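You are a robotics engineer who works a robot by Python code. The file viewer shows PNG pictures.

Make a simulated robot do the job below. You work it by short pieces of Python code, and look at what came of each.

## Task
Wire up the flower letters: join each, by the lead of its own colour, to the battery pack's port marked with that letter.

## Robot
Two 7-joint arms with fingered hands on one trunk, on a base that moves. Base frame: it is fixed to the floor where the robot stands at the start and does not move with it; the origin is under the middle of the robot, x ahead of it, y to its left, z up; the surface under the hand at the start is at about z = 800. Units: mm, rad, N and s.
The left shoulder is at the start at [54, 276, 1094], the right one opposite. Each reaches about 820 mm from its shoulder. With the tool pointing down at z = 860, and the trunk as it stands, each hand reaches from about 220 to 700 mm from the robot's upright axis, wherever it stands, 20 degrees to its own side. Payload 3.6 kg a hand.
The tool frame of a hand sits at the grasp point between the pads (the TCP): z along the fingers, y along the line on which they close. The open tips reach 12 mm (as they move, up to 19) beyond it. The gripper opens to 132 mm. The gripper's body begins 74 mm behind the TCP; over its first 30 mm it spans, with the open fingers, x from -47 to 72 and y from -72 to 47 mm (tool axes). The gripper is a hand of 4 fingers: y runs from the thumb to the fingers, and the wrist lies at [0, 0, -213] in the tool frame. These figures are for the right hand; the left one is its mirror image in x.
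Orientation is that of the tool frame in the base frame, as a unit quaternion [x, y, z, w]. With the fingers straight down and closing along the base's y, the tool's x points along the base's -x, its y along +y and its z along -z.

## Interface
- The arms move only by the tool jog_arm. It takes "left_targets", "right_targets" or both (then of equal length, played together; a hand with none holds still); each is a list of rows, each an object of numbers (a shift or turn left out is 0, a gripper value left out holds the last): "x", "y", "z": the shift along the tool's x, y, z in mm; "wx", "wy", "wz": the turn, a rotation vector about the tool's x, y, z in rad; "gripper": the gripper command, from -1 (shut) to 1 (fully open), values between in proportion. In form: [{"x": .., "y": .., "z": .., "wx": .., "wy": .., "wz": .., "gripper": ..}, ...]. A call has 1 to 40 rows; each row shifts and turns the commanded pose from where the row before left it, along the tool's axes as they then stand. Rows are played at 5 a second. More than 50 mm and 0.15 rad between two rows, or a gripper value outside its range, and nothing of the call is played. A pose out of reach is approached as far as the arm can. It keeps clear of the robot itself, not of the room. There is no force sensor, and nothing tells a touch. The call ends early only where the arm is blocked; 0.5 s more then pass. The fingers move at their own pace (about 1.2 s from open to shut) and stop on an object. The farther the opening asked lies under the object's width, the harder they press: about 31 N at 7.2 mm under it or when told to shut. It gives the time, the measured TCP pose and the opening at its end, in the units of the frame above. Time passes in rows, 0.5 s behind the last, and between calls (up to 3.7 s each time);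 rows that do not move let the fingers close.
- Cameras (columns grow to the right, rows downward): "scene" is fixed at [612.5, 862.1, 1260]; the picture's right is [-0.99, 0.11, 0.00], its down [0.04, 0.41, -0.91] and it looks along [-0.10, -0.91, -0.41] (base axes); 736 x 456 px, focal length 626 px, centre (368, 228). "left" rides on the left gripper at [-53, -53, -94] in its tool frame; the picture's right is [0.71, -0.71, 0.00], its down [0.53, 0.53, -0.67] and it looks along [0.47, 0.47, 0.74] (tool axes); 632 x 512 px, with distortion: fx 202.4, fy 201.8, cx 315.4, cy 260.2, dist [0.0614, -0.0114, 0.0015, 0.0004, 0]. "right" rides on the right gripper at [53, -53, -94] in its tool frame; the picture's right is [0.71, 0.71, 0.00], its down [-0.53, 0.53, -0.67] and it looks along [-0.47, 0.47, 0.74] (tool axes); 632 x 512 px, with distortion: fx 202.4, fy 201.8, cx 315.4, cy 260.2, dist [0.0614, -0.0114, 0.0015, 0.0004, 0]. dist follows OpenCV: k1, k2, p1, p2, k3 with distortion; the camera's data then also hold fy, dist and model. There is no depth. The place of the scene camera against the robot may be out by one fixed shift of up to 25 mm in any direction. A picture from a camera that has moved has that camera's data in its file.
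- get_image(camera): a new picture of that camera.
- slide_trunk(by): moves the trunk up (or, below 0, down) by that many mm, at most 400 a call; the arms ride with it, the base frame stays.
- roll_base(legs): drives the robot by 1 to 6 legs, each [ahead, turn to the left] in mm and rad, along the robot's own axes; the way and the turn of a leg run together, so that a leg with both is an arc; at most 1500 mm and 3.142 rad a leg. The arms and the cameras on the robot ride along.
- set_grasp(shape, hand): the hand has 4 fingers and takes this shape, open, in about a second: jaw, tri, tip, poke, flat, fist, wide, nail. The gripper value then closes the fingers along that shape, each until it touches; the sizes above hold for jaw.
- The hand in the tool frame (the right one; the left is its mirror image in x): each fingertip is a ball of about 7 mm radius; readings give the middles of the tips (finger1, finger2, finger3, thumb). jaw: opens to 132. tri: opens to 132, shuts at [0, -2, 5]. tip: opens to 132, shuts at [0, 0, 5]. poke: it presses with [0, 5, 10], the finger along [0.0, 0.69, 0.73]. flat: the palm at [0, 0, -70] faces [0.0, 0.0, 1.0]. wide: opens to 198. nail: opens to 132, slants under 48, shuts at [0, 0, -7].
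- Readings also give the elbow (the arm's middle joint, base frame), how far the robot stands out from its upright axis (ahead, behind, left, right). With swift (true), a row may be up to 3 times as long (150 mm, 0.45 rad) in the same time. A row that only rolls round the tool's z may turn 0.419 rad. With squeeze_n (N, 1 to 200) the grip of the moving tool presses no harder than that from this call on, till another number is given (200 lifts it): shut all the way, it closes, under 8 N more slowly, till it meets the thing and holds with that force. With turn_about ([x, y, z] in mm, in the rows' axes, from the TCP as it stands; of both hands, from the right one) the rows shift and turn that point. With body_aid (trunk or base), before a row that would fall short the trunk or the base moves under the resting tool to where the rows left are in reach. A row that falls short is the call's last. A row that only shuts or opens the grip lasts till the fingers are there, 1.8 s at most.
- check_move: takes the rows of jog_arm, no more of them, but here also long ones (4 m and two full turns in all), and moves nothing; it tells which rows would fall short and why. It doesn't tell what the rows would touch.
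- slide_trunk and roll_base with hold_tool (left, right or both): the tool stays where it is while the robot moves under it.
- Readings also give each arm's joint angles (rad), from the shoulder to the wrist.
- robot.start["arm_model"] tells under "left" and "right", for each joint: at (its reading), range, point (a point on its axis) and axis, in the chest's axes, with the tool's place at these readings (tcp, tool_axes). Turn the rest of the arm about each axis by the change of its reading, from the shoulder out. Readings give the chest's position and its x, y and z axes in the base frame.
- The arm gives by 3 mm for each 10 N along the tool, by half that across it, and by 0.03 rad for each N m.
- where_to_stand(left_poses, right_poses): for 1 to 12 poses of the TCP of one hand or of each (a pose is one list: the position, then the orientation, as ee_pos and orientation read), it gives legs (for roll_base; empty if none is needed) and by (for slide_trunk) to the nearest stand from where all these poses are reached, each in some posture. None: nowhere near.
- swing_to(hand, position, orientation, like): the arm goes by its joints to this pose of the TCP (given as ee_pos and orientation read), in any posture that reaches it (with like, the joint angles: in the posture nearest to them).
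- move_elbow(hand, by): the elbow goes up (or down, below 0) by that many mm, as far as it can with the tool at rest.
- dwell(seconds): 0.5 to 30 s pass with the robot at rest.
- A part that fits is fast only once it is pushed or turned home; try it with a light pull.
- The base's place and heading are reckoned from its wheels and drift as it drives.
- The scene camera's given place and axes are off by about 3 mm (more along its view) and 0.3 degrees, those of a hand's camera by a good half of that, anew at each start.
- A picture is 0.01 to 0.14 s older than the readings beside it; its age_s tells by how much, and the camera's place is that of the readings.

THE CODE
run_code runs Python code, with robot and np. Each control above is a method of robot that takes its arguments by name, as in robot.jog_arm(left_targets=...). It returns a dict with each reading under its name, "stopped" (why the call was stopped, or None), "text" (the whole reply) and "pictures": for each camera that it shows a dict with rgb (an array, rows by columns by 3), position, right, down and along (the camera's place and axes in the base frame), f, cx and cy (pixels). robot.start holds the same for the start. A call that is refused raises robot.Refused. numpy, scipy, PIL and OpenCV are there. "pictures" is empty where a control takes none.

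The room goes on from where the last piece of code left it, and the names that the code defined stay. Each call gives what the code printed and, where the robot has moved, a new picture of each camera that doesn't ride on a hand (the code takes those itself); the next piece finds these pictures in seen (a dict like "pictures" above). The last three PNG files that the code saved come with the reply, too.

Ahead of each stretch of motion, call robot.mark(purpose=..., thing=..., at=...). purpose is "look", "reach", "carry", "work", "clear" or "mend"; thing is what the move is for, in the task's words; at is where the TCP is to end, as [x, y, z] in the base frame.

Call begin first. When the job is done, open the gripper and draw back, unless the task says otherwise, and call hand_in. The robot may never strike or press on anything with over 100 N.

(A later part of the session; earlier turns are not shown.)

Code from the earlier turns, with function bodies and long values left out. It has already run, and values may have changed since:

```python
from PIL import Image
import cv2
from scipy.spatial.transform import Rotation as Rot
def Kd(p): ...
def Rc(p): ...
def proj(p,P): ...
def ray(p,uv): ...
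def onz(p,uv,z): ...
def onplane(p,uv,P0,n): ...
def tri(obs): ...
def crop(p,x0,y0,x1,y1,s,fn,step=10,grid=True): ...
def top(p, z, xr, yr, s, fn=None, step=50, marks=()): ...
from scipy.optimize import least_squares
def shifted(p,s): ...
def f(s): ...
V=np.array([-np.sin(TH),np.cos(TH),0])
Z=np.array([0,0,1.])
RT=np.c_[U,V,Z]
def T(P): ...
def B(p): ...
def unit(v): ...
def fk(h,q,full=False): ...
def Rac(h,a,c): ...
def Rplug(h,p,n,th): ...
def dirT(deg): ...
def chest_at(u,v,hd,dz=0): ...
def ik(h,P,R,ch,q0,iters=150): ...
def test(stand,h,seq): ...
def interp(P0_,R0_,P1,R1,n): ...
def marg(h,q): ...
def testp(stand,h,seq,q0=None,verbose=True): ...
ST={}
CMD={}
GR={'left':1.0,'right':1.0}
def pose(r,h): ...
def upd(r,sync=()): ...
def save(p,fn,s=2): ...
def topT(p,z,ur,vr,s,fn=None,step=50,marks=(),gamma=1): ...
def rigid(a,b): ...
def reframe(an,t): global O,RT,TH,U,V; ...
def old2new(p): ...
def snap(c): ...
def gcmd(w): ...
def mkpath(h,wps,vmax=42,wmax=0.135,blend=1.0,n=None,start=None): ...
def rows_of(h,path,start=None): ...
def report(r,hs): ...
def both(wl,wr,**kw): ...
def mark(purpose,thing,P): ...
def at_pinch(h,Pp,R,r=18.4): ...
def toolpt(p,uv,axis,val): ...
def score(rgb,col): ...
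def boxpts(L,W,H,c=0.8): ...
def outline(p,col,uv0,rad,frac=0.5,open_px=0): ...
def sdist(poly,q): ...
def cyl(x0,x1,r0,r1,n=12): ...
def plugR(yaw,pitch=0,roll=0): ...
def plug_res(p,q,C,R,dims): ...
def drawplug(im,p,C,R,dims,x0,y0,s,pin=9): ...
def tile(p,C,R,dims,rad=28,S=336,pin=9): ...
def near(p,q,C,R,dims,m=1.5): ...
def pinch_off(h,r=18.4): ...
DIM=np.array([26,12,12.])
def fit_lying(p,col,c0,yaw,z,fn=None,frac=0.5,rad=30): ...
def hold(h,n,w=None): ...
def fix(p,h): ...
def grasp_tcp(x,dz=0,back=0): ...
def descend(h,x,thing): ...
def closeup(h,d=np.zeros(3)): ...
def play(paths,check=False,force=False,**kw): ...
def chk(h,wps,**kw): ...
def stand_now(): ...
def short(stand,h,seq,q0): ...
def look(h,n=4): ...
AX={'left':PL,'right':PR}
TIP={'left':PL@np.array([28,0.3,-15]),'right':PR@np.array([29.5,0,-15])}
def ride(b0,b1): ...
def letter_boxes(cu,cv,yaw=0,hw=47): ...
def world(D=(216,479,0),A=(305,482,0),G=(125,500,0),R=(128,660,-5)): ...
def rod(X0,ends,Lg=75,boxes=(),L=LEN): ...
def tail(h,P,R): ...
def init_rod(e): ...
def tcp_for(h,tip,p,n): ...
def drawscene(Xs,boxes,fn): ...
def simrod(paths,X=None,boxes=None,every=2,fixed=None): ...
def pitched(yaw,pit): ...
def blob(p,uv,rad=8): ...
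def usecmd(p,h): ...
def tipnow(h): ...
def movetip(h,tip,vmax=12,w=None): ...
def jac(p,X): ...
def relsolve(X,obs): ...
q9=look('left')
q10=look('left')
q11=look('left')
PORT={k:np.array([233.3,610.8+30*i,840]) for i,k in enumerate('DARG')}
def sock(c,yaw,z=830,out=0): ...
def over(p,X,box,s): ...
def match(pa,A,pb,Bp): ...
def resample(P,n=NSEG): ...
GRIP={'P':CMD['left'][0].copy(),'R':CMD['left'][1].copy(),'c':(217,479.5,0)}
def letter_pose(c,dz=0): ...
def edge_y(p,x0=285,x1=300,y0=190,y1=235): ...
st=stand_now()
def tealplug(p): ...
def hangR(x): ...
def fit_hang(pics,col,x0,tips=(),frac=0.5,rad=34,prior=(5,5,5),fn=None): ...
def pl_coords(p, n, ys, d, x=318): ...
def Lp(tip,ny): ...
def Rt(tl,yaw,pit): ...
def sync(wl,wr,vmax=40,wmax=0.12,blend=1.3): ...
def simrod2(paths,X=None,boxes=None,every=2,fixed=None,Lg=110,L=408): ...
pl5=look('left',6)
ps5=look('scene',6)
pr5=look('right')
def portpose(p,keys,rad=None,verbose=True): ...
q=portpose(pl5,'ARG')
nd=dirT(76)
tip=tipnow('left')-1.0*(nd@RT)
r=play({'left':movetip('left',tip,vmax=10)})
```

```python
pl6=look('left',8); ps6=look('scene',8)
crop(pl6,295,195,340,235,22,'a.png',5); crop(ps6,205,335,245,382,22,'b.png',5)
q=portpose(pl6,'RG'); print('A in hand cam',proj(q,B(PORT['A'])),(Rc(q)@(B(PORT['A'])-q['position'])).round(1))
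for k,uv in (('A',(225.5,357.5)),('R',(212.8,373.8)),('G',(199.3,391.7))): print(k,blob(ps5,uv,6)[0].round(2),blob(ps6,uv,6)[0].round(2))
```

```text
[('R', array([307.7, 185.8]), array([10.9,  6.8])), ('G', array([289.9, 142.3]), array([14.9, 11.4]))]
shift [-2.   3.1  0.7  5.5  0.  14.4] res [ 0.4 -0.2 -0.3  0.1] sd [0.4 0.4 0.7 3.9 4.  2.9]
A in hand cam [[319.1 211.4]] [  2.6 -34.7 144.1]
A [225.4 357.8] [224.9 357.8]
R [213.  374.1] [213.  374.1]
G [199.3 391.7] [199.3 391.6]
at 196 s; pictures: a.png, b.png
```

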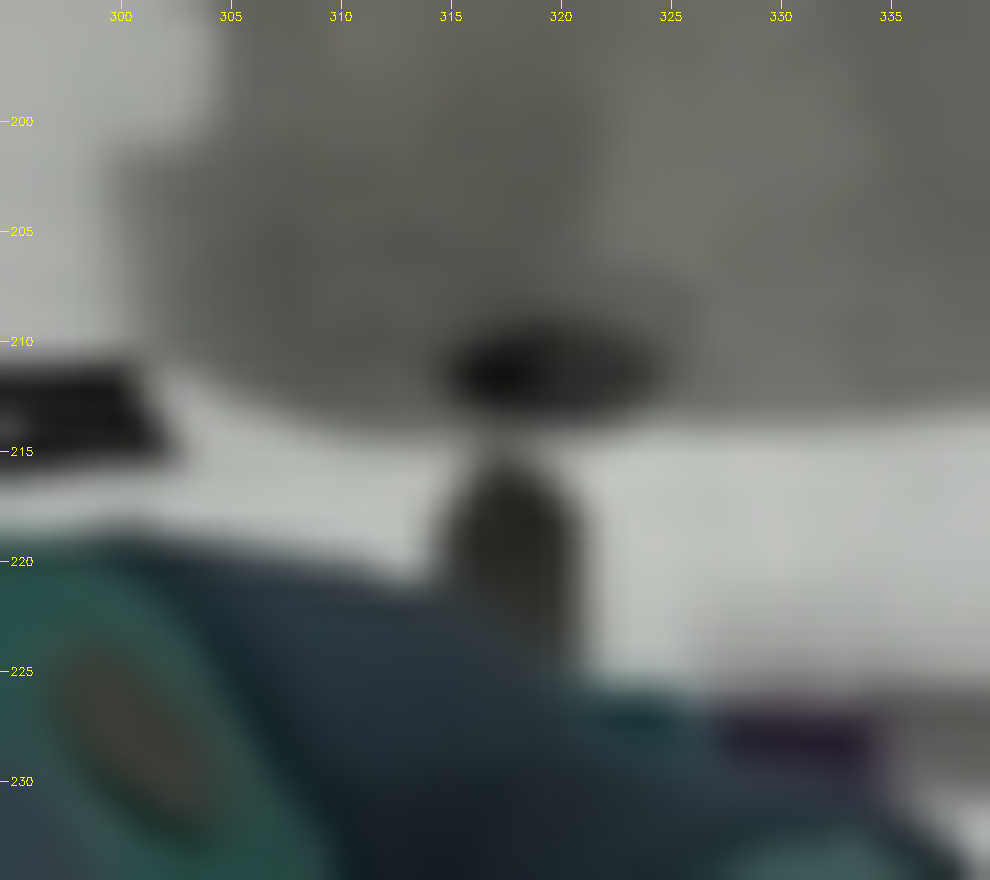

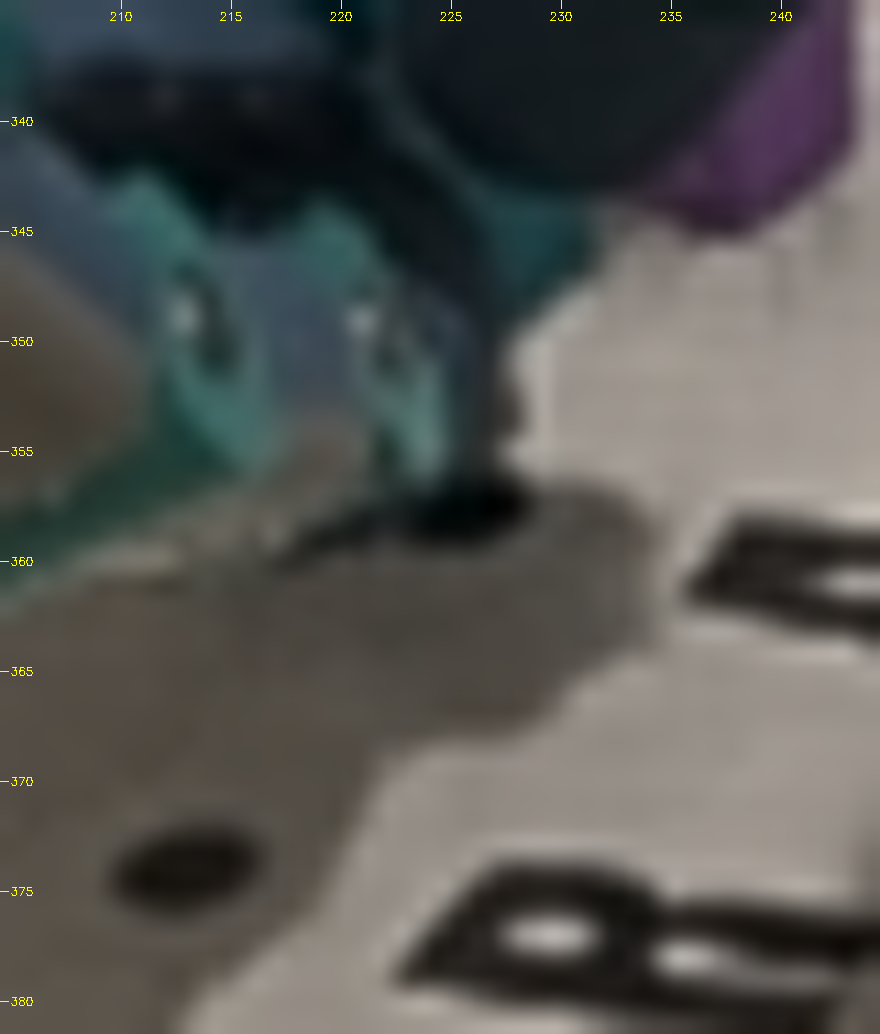

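```python
tip=tipnow('left')+np.array([1.3,-0.2,0]); R=CMD['left'][1]
def Pt(z): return B([tip[0],tip[1],z])-R@TIP['left']
mark('work','teal plug into port A',Pt(826))
r=play({'left':[(Pt(z),R,0) for z in (843,842,840,837,833.5,830,827.5,826)]}); report(r,['left'])
```

```text
left tcp [238.5 654.2 861.2] err [0.3 0.  5.6] rot [-6.  0. -2.] gap 5.8 q [ 0.96  1.42 -0.97  1.37 -0.96  1.44  0.74] el [ -16.  819. 1075.]
left tcp [238.5 654.2 861.2] err [0.3 0.  5.6] rot [-6.  0. -2.] gap 5.8 q [ 0.96  1.42 -0.97  1.37 -0.96  1.44  0.74] el [ -16.  819. 1075.]
at 198 s; pictures: scene
```

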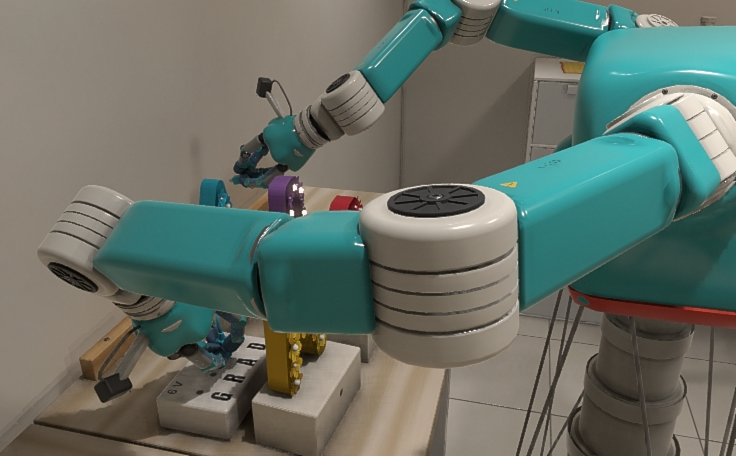

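```python
pl7=look('left',6); ps7=look('scene',6)
Image.fromarray(np.hstack([crop(p,285,185,345,290,9,'x.png',5) for p in (q11,pl7)])).save('x.png'); crop(ps7,195,320,255,385,14,'b.png',5)
q=portpose(pl7,'RG'); print('A in hand cam',proj(q,B(PORT['A'])),(Rc(q)@(B(PORT['A'])-q['position'])).round(1))
```

```text
[('R', array([305.9, 204.4]), array([11.8,  5.5])), ('G', array([287. , 165.9]), array([11.5, 10.2]))]
shift [-2.7  2.   0.7  7.9  0.  17.1] res [ 0.4 -0.2 -0.3  0.2] sd [0.4 0.4 0.7 3.8 4.  2.9]
A in hand cam [[317.9 226.6]] [  1.7 -23.4 140.5]
at 198 s; pictures: x.png, b.png
```

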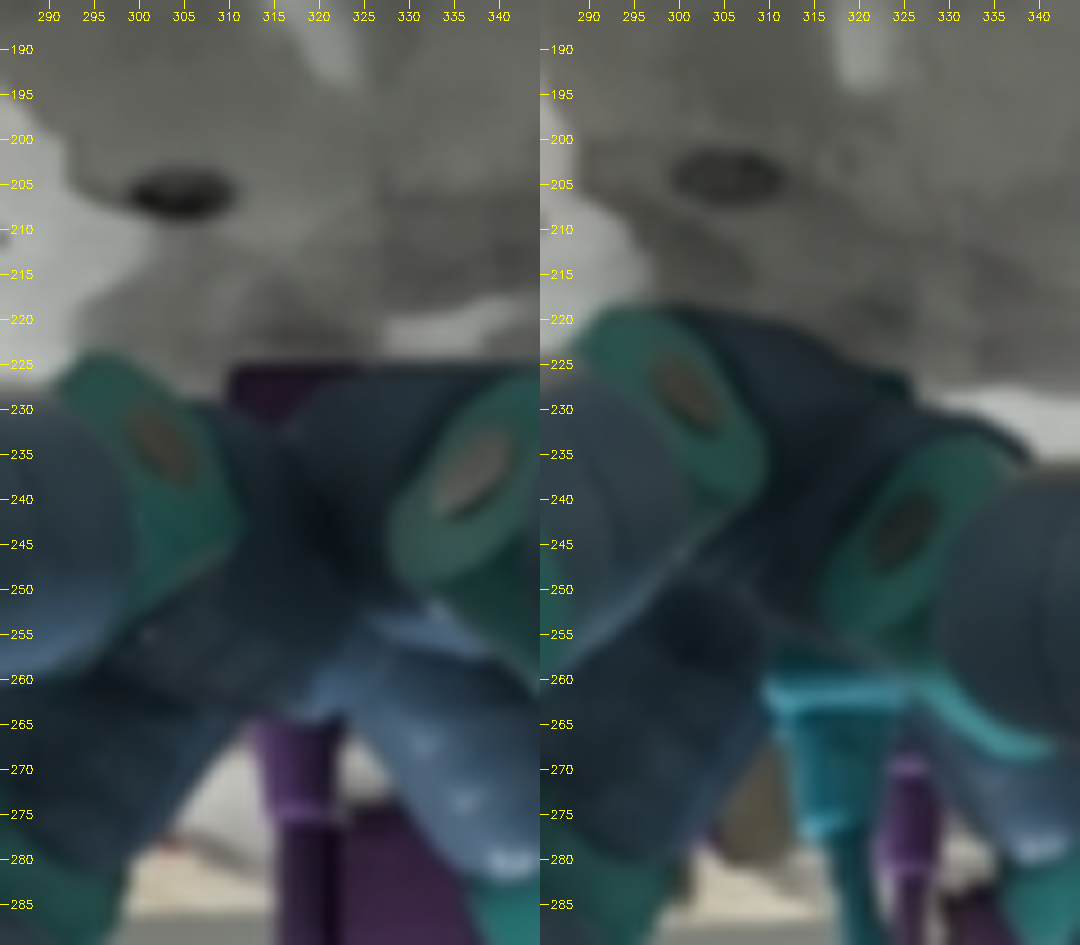

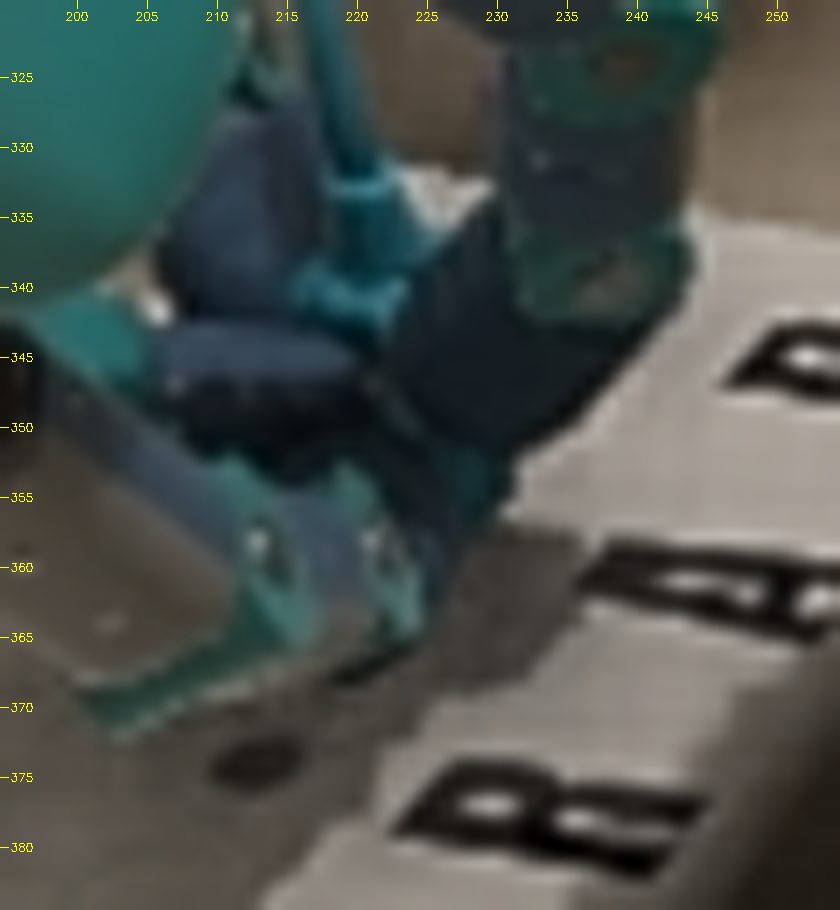

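```python
r=play({'left':[(Pt(z),R,0) for z in (824.8,823.6)]}); report(r,['left'])
pl8=look('left',6); q=portpose(pl8,'RG'); print('A in hand cam',proj(q,B(PORT['A'])),(Rc(q)@(B(PORT['A'])-q['position'])).round(1))
ps8=look('scene',6)
Image.fromarray(np.hstack([crop(p,285,185,345,290,9,'x.png',5) for p in (pl7,pl8)])).save('x.png')
Image.fromarray(np.hstack([crop(p,200,320,250,380,12,'b.png',5) for p in (ps7,ps8)])).save('b.png')
```

```text
left tcp [236.4 655.5 858.9] err [-1.9  1.3  5.7] rot [-5. -1.  1.] gap 5.8 q [ 0.96  1.41 -0.98  1.37 -0.96  1.44  0.74] el [ -18.  821. 1074.]
left tcp [236.4 655.5 858.9] err [-1.9  1.3  5.7] rot [-5. -1.  1.] gap 5.8 q [ 0.96  1.41 -0.98  1.37 -0.96  1.44  0.74] el [ -18.  821. 1074.]
[('R', array([307.6, 206.4]), array([8.2, 5.2])), ('G', array([286.5, 169.1]), array([13.9,  9.9]))]
shift [-1.   1.8 -1.3 -1.1 -0.  -2.2] res [-0.1  0.   0.  -0. ] sd [0.4 0.4 0.7 3.8 4.  2.9]
A in hand cam [[319.8 228.3]] [  3.  -21.9 138.4]
at 199 s; pictures: scene, x.png, b.png
```

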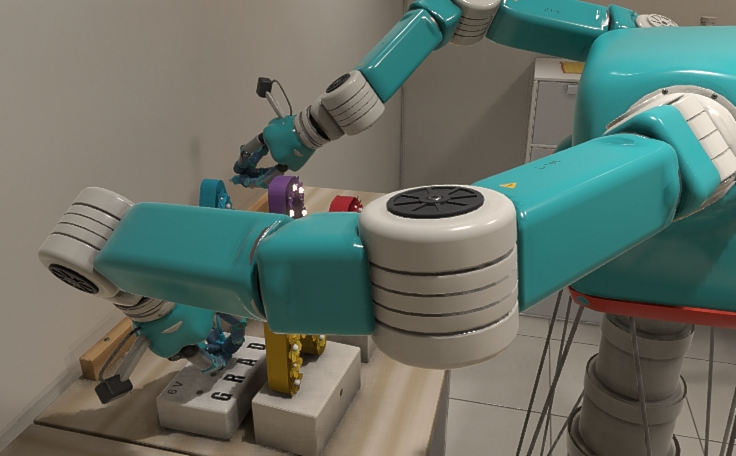

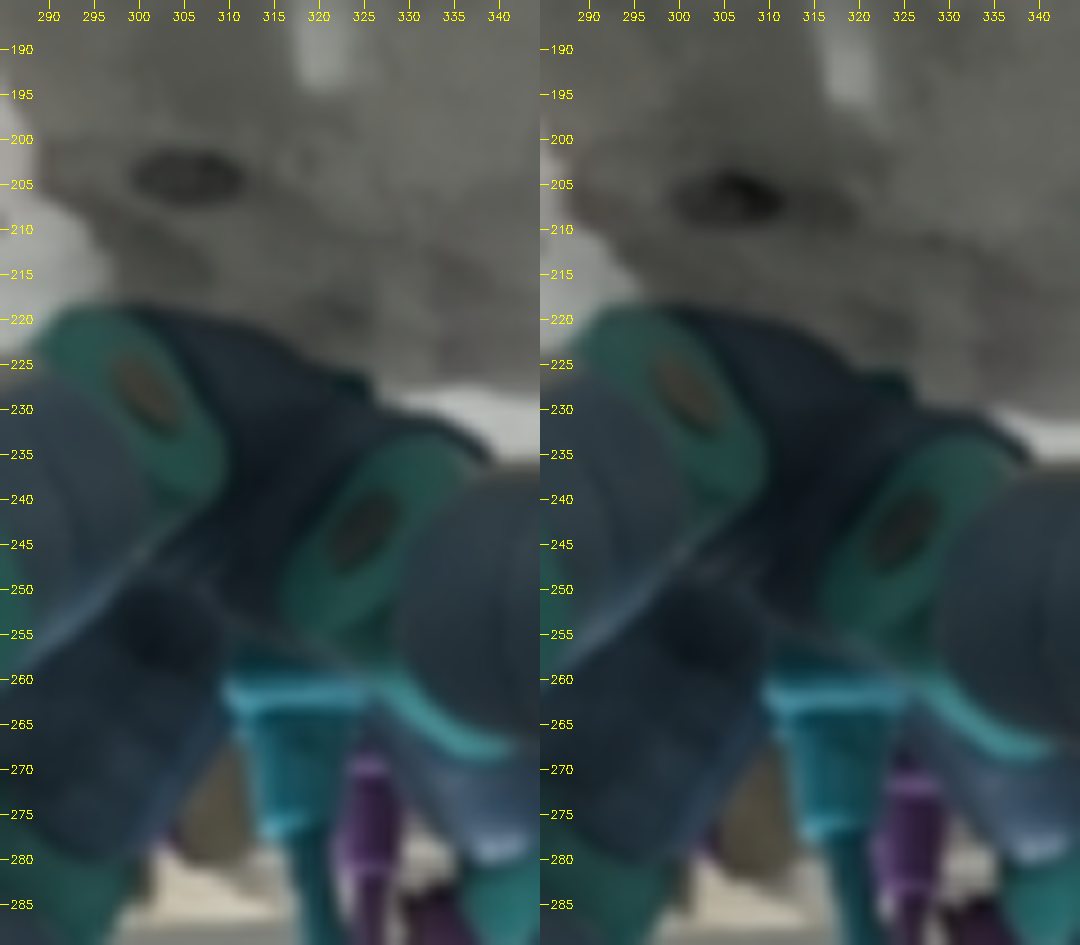

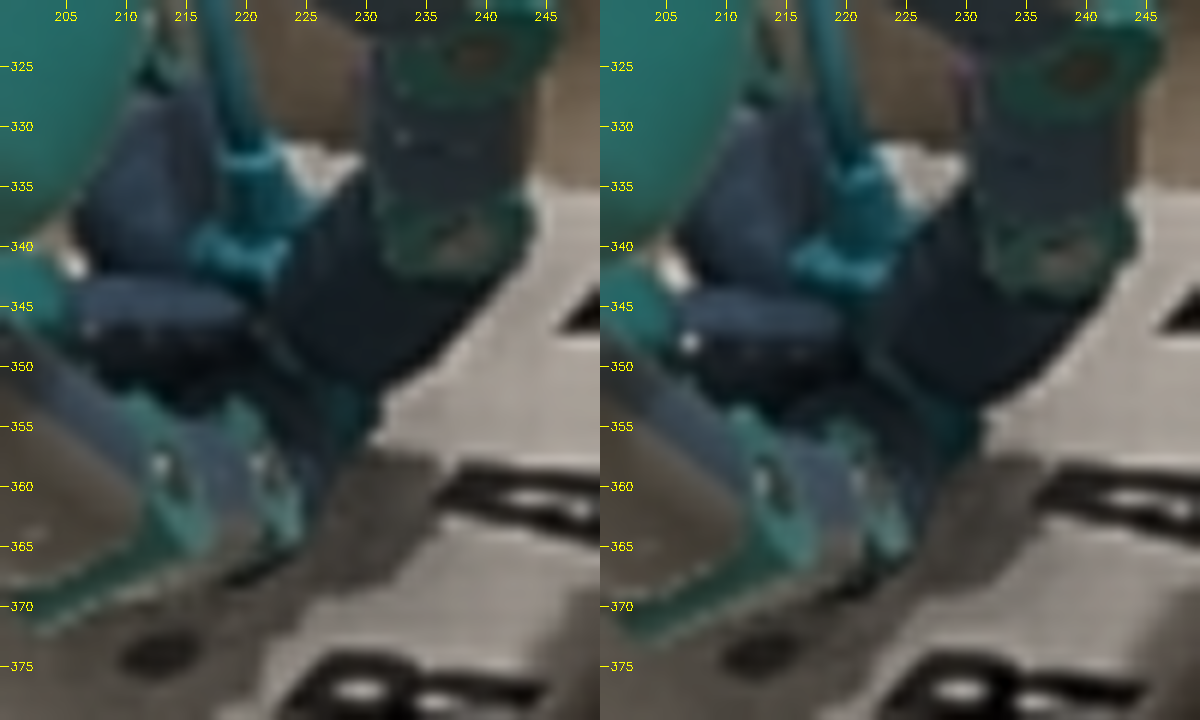

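```python
r=play({'left':[(Pt(822.0),R,0)]}); report(r,['left'])
pl9=look('left',6)
mark('work','teal plug in port A, light pull',Pt(831))
r=play({'left':[(Pt(z),R,0) for z in (825,828,830,830.8)]}); report(r,['left'])
pl10=look('left',6)
Image.fromarray(np.hstack([crop(p,290,190,340,290,9,'x.png',5) for p in (pl8,pl9,pl10)])).save('x.png')
def shift_of(a,b,box):
    x0,y0,x1,y1=box; g=lambda p:p['rgb'][y0:y1,x0:x1].astype(np.float32).mean(2)
    return cv2.findTransformECC(g(a),g(b),np.eye(2,3,dtype=np.float32),cv2.MOTION_TRANSLATION,(3,100,1e-6),None,1)[1][:,2].round(2)
for p in (pl7,pl9,pl10): print(shift_of(pl8,p,(215,150,280,200)))
```

```text
left tcp [236.6 655.3 858.6] err [-1.7  1.2  7. ] rot [-4. -0. -1.] gap 5.8 q [ 0.96  1.41 -0.98  1.36 -0.96  1.44  0.74] el [ -12.  818. 1076.]
left tcp [236.6 655.3 858.6] err [-1.7  1.2  7. ] rot [-4. -0. -1.] gap 5.8 q [ 0.96  1.41 -0.98  1.36 -0.96  1.44  0.74] el [ -12.  818. 1076.]
left tcp [236.6 655.3 859. ] err [-1.7  1.2 -1.4] rot [6. 4. 1.] gap 5.8 q [ 0.97  1.41 -0.98  1.37 -0.96  1.45  0.75] el [ -18.  818. 1075.]
left tcp [236.6 655.3 859. ] err [-1.7  1.2 -1.4] rot [6. 4. 1.] gap 5.8 q [ 0.97  1.41 -0.98  1.37 -0.96  1.45  0.75] el [ -18.  818. 1075.]
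[ 0.7 -3. ]
[-0.7  0.6]
[-0.1 -1. ]
at 200 s; pictures: scene, x.png
```

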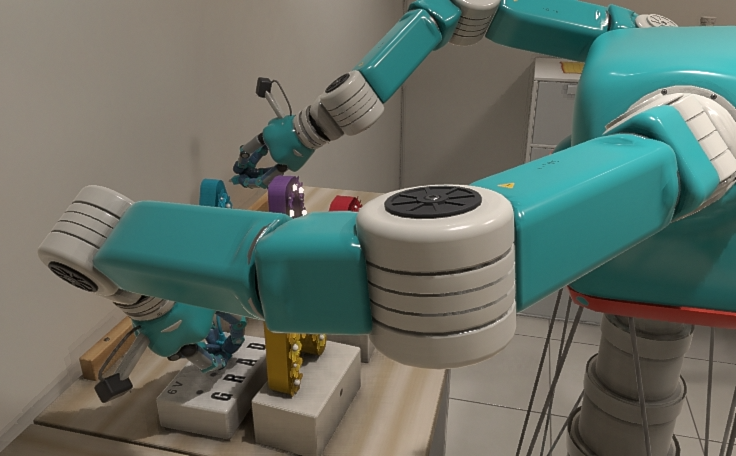

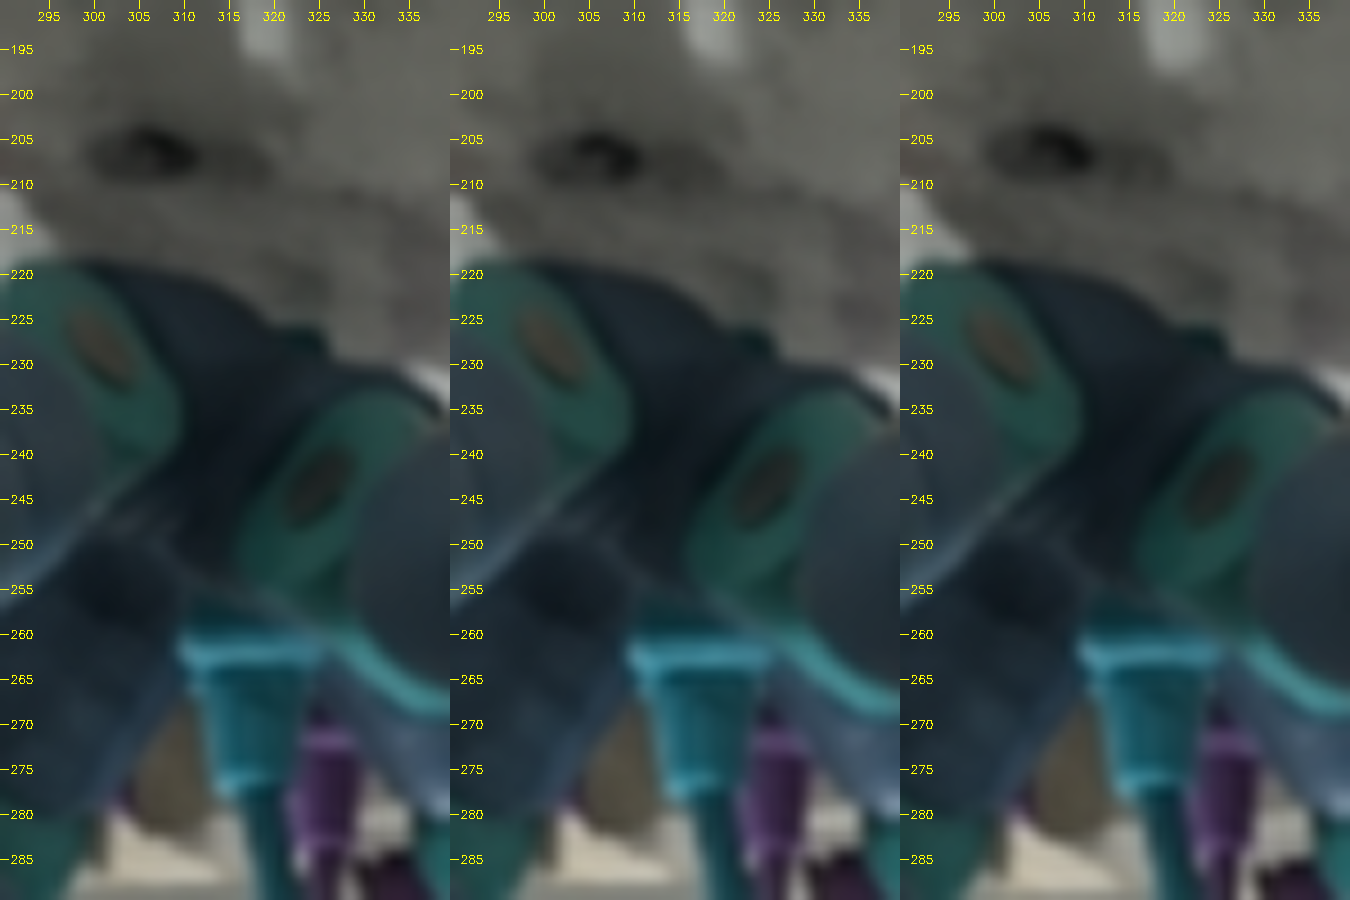

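```python
pr6=look('right',6); ps9=look('scene',8)
crop(pr6,0,230,260,500,4,'a.png',20); crop(pr6,290,200,340,290,11,'b.png',5); crop(ps9,220,140,290,200,14,'c.png',5)
for nm,uv,z in [('rail base',(370,256),800),('rail base',(100,277),800),('rail top front',(370,247),816),('A plinth FR top',(165,383),854),('A plinth FL top',(30,404),854),('A plinth BR top',(192,303),854),('D plinth BR',(70,434),854)]:
    print(nm,T(onz(pr6,np.array(uv,float),z)).round(1))
print(GRIP)
```

```text
rail base [383.7 229.8 800. ]
rail base [384.8 562.5 800. ]
rail top front [390.9 232.9 816. ]
A plinth FR top [272.7 438.5 854. ]
A plinth FL top [269.4 541.4 854. ]
A plinth BR top [337.4 422.6 854. ]
D plinth BR [245.3 505.6 854. ]
{'P': array([630.1, 133. , 975. ]), 'R': array([[ 0.4, -0.9,  0. ],
       [-0.9, -0.4,  0. ],
       [ 0. ,  0. , -1. ]]), 'c': (217, 479.5, 0)}
at 200 s; pictures: a.png, b.png, c.png
```

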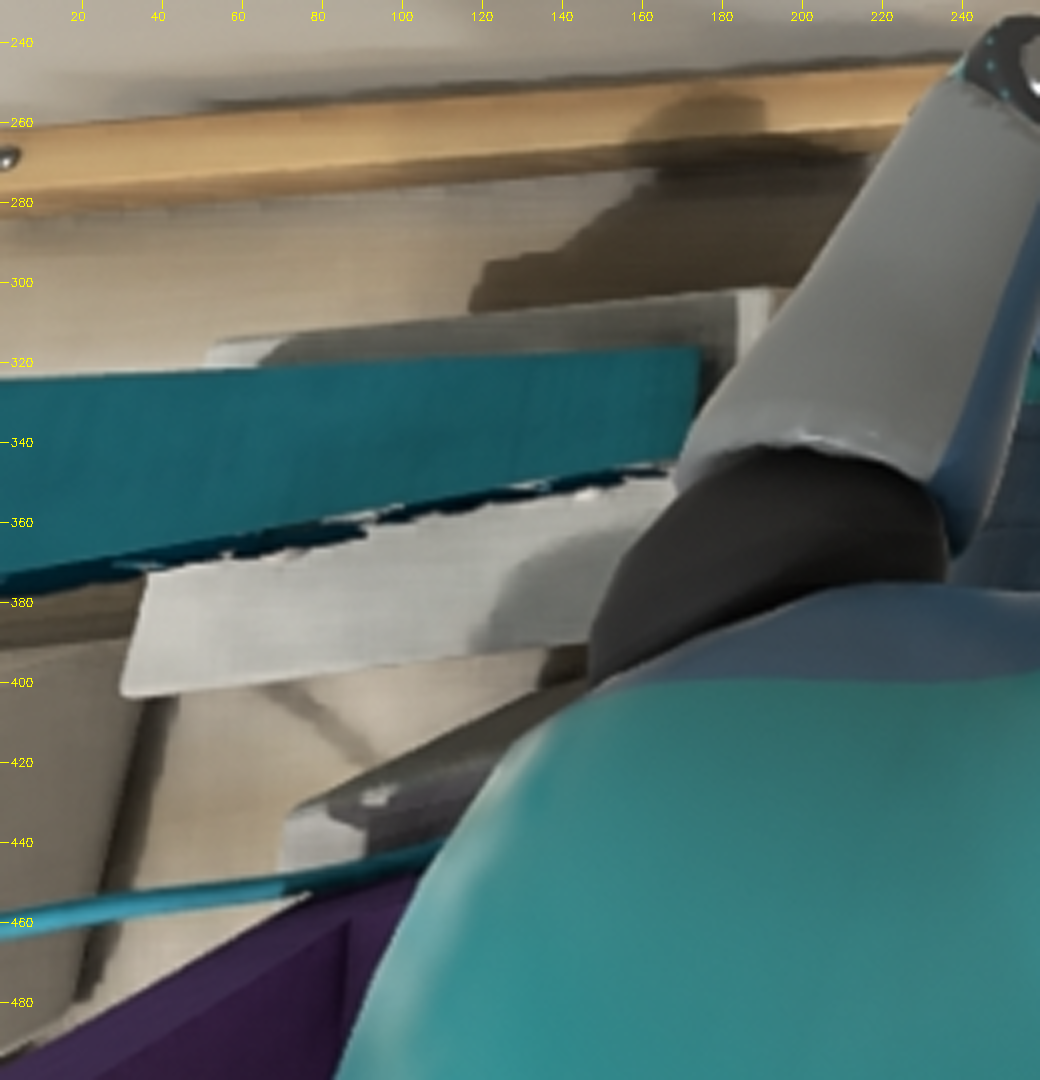

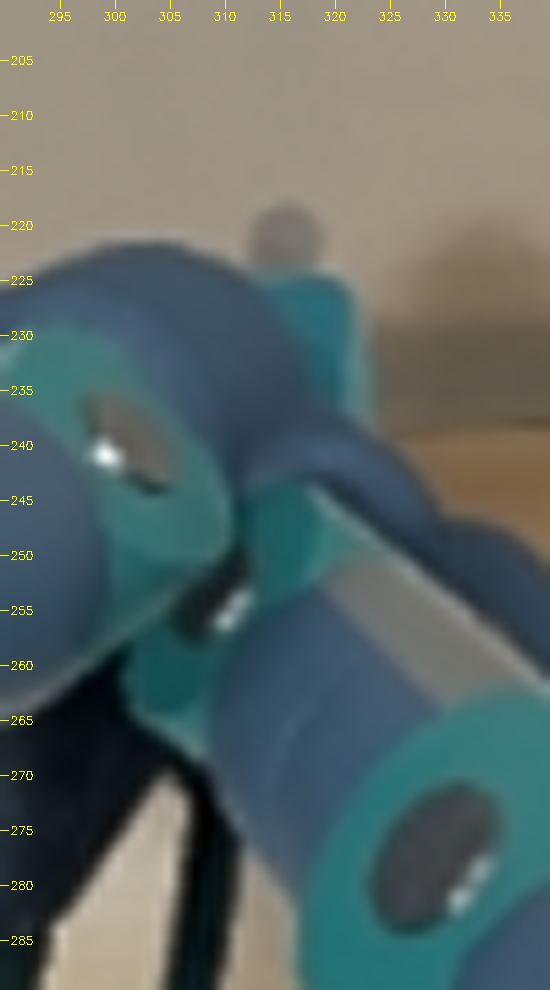

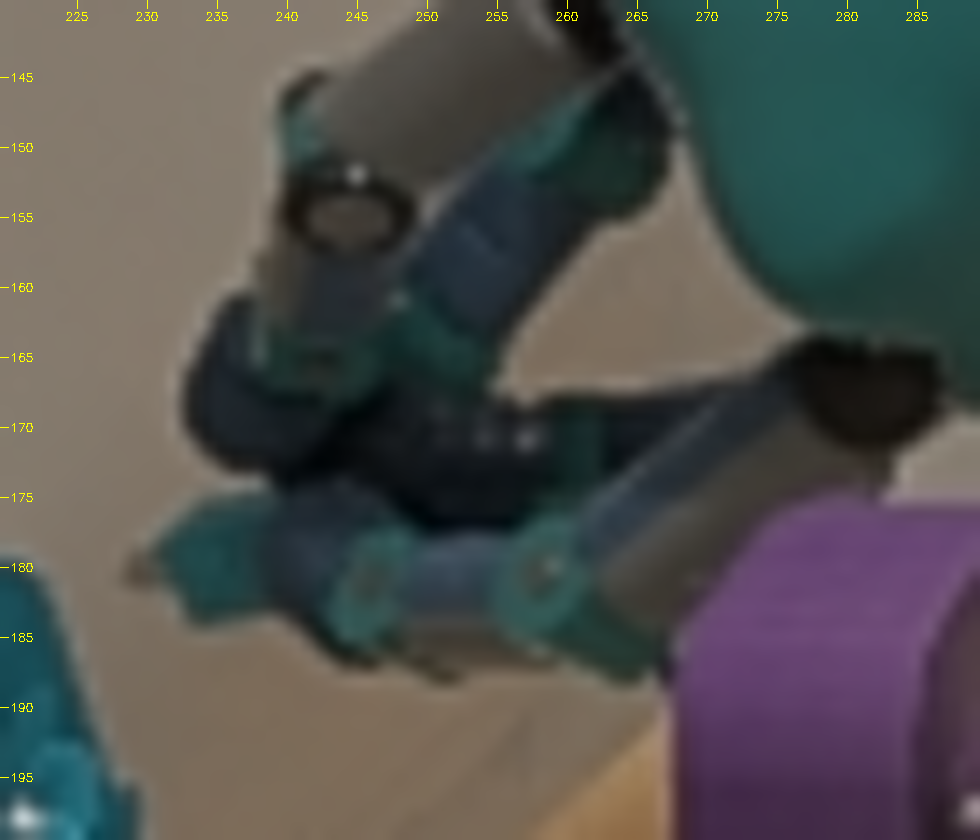

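```python
ft=np.array(ST['r']['right_fingertips']); print(ft, (ft@AX['right']).round(1), (TIP['right']@AX['right']).round(1))
P,R=pr6['tcp']
def inhand(x,h='right'):  # x: centre (p,l,n), yaw,pitch,roll in the nominal plug axes
    return AX[h]@x[:3], AX[h]@Rot.from_euler('ZYX',x[3:6],degrees=True).as_matrix()
def overlay(p,P,R,x,box,s,tips=None,h='right',sh=(0,0)):
    x0,y0,x1,y1=box; im=crop(p,x0,y0,x1,y1,s,'x.png',5); c,M=inhand(np.array(x,float),h)
    drawplug(im,p,P+R@c,R@M,DIM,x0-sh[0],y0-sh[1],s,10.3)
    if tips is not None:
        for t in tips:
            X=P+R@t; uv=proj(p,X)[0]+sh; rr=7.5*p['f']/((X-p['position'])@p['along'])
            cv2.circle(im,(int((uv[0]-x0+.5)*s),int((uv[1]-y0+.5)*s)),int(rr*s),(255,0,0),1)
    return im
ims=[overlay(ps9,P,R,x,(220,155,265,195),14,ft) for x in ([6.3,0,-15,0,0,0],[5,-1,-17,-5,15,0])]
Image.fromarray(np.hstack(ims)).save('a.png')
ims=[overlay(pr6,P,R,x,(290,205,340,285),10,ft) for x in ([6.3,0,-15,0,0,0],[5,-1,-17,-5,15,0])]
Image.fromarray(np.hstack(ims)).save('x.png')
```

```text
[[ -4.2   0.4   6. ]
 [  0.4  11.1   2.7]
 [-16.4  -0.5   3.5]
 [ -0.2  -6.6   7.3]] [[  3.3   2.7  -6. ]
 [ -1.9  -8.1  -7.8]
 [ -3.2  12.  -11.3]
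 [  8.6   4.8  -0.2]] [ 29.5  -0.  -15. ]
at 200 s; pictures: a.png, x.png
```

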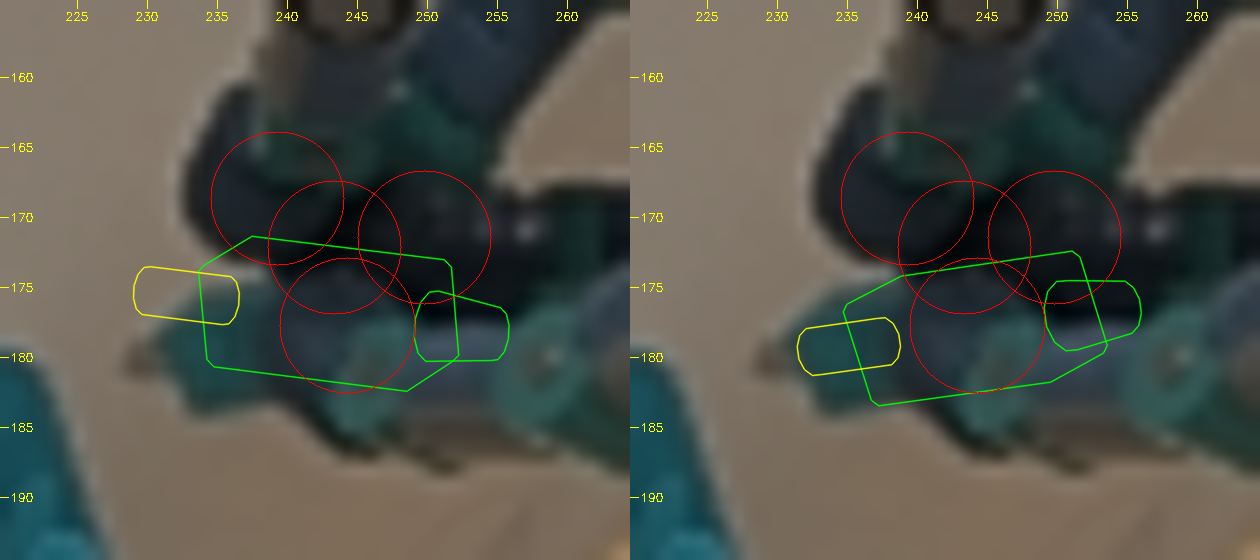

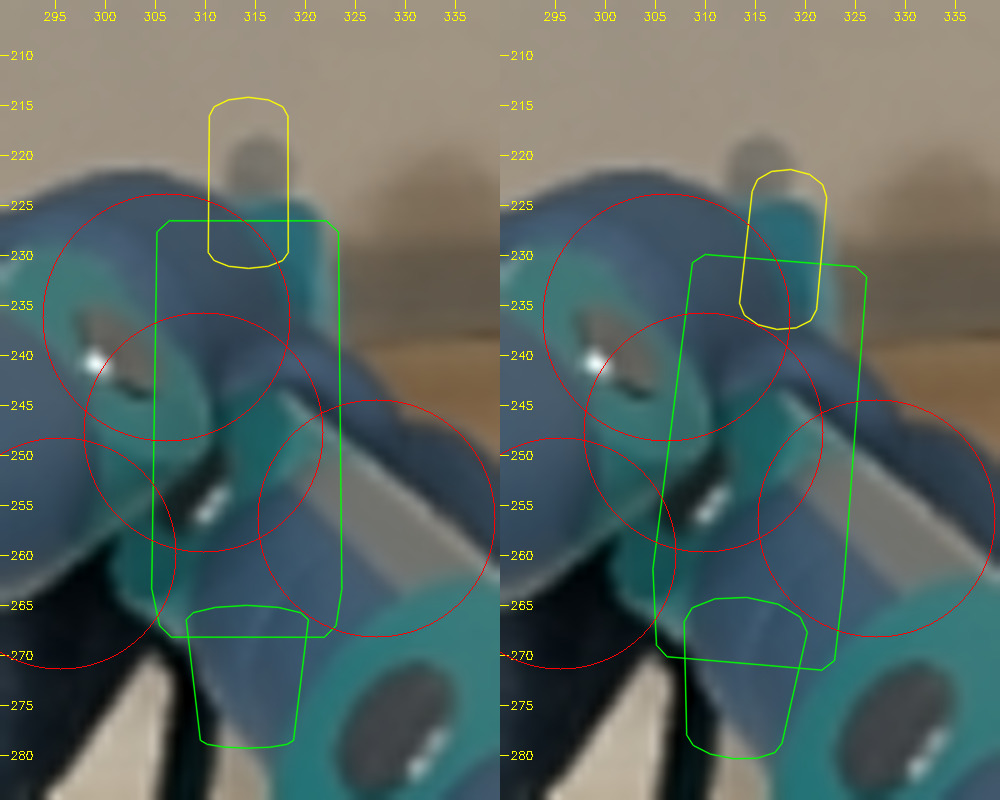

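```python
for nm,uv,z in [('leg back',(174,316.5),854),('leg front',(172,344),854),('BR',(184.5,302),854),('BL',(52,315),854)]: print(nm,T(onz(pr6,np.array(uv,float),z)).round(1))
R=CMD['left'][1]; P=Pt(829.3)+B([-1.2,0.8,0])-B([0,0,0]); a=R[:,2]
RA=Rac('left',-Z,V); PA=B([311,482,1012])
path=[(P,R,16),(P,R,16),(P+Z*1,R,26),(P+Z*3,R,26)]
wps=[(P+Z*8-a*45,R,30,16),(B([265,640,1000]),interp(P,R,PA,RA,3)[0][1],50),(B([305,540,1022]),RA,76),(PA,RA,80,22)]
GR0=GR['left']; GR['left']=26/66-1; path+=mkpath('left',wps,vmax=36,start=(P+Z*3,R),blend=1.2); GR['left']=GR0
qL=np.array(ST['r']['left_joint angles'])
testp(st,'left',[(str(i),T(w[0]),w[1]) for i,w in enumerate(wps)]+[('grip',(311,482,930),RA),('out',(345,336,938),Rot.from_euler('z',2,degrees=True).as_matrix()@RA),('back',(331,510,938),RA)],qL)
mark('clear','teal plug in port A',P+Z*8-a*45)
r=play({'left':path[:9]})
mark('reach','letter A',PA)
r=play({'left':path[9:]}); report(r,['left'])
```

```text
leg back [326.6 437.5 854. ]
leg front [302.9 436.6 854. ]
BR [339.  429.5 854. ]
BL [338.7 542.  854. ]
left 0        ep    0/   0 m 0.49@6 q [ 1.11  1.48 -1.1   1.31 -0.88  1.52  0.7 ] el [ -16.  820. 1107.] wr [ 271.  791. 1083.]
left 1        ep    0/   0 m 0.42@6 q [ 1.55  1.46 -1.33  1.37 -0.96  1.59  1.01] el [   4.  795. 1166.] wr [ 281.  718. 1197.]
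left 2        ep    0/   0 m 0.43@6 q [ 1.92  1.12 -1.66  1.34 -1.15  1.58  1.46] el [  64.  700. 1220.] wr [ 305.  540. 1235.]
left 3        ep    0/   0 m 0.48@6 q [ 1.95  0.98 -1.71  1.29 -1.11  1.53  1.54] el [  83.  660. 1224.] wr [ 311.  482. 1225.]
left grip     ep    0/   0 m 0.61@6 q [ 1.8   0.98 -1.68  1.38 -1.21  1.39  1.6 ] el [  95.  670. 1184.] wr [ 311.  482. 1143.]
left out      ep    0/   0 m 0.52@6 q [ 1.84  0.49 -1.66  0.84 -1.15  1.49  1.61] el [ 123.  521. 1163.] wr [ 345.  336. 1151.]
left back     ep    0/   0 m 0.57@6 q [ 1.78  0.99 -1.67  1.27 -1.21  1.43  1.49] el [  94.  674. 1180.] wr [ 331.  510. 1151.]
left tcp [247.7 672.1 921.3] err [ 1.2 -0.1  1.5] rot [-3.  5. -4.] gap 33.7 q [ 1.08  1.44 -0.95  1.3  -0.97  1.59  0.79] el [ -16.  816. 1096.]
left tcp [ 310.7  481.  1011.6] err [-0.3 -1.  -0.4] rot [ 2. -2. -4.] gap 79.3 q [ 1.65  0.94 -1.13  1.28 -1.45  1.81  1.61] el [  98.  672. 1156.]
left tcp [ 310.7  481.  1011.6] err [-0.3 -1.  -0.4] rot [ 2. -2. -4.] gap 79.3 q [ 1.65  0.94 -1.13  1.28 -1.45  1.81  1.61] el [  98.  672. 1156.]
at 206 s; pictures: scene
```

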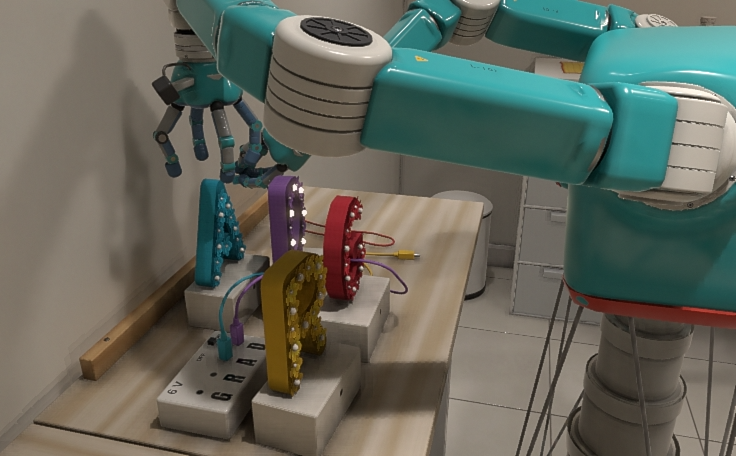

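```python
pl11=look('left',6); ps11=look('scene',6); pr11=look('right',6)
save(pl11,'a.png'); crop(ps11,170,130,330,400,4,'b.png',10)
P,R=pr11['tcp']; uv=proj(pl11,P+R@TIP['right'])[0]; print(uv)
Image.fromarray(overlay(pl11,P,R,[8,1,-17,-4,15,0],(int(uv[0])-35,int(uv[1])-25,int(uv[0])+20,int(uv[1])+30),16,ft)).save('x.png')
```

```text
[365.3 306.2]
at 206 s; pictures: a.png, b.png, x.png
```

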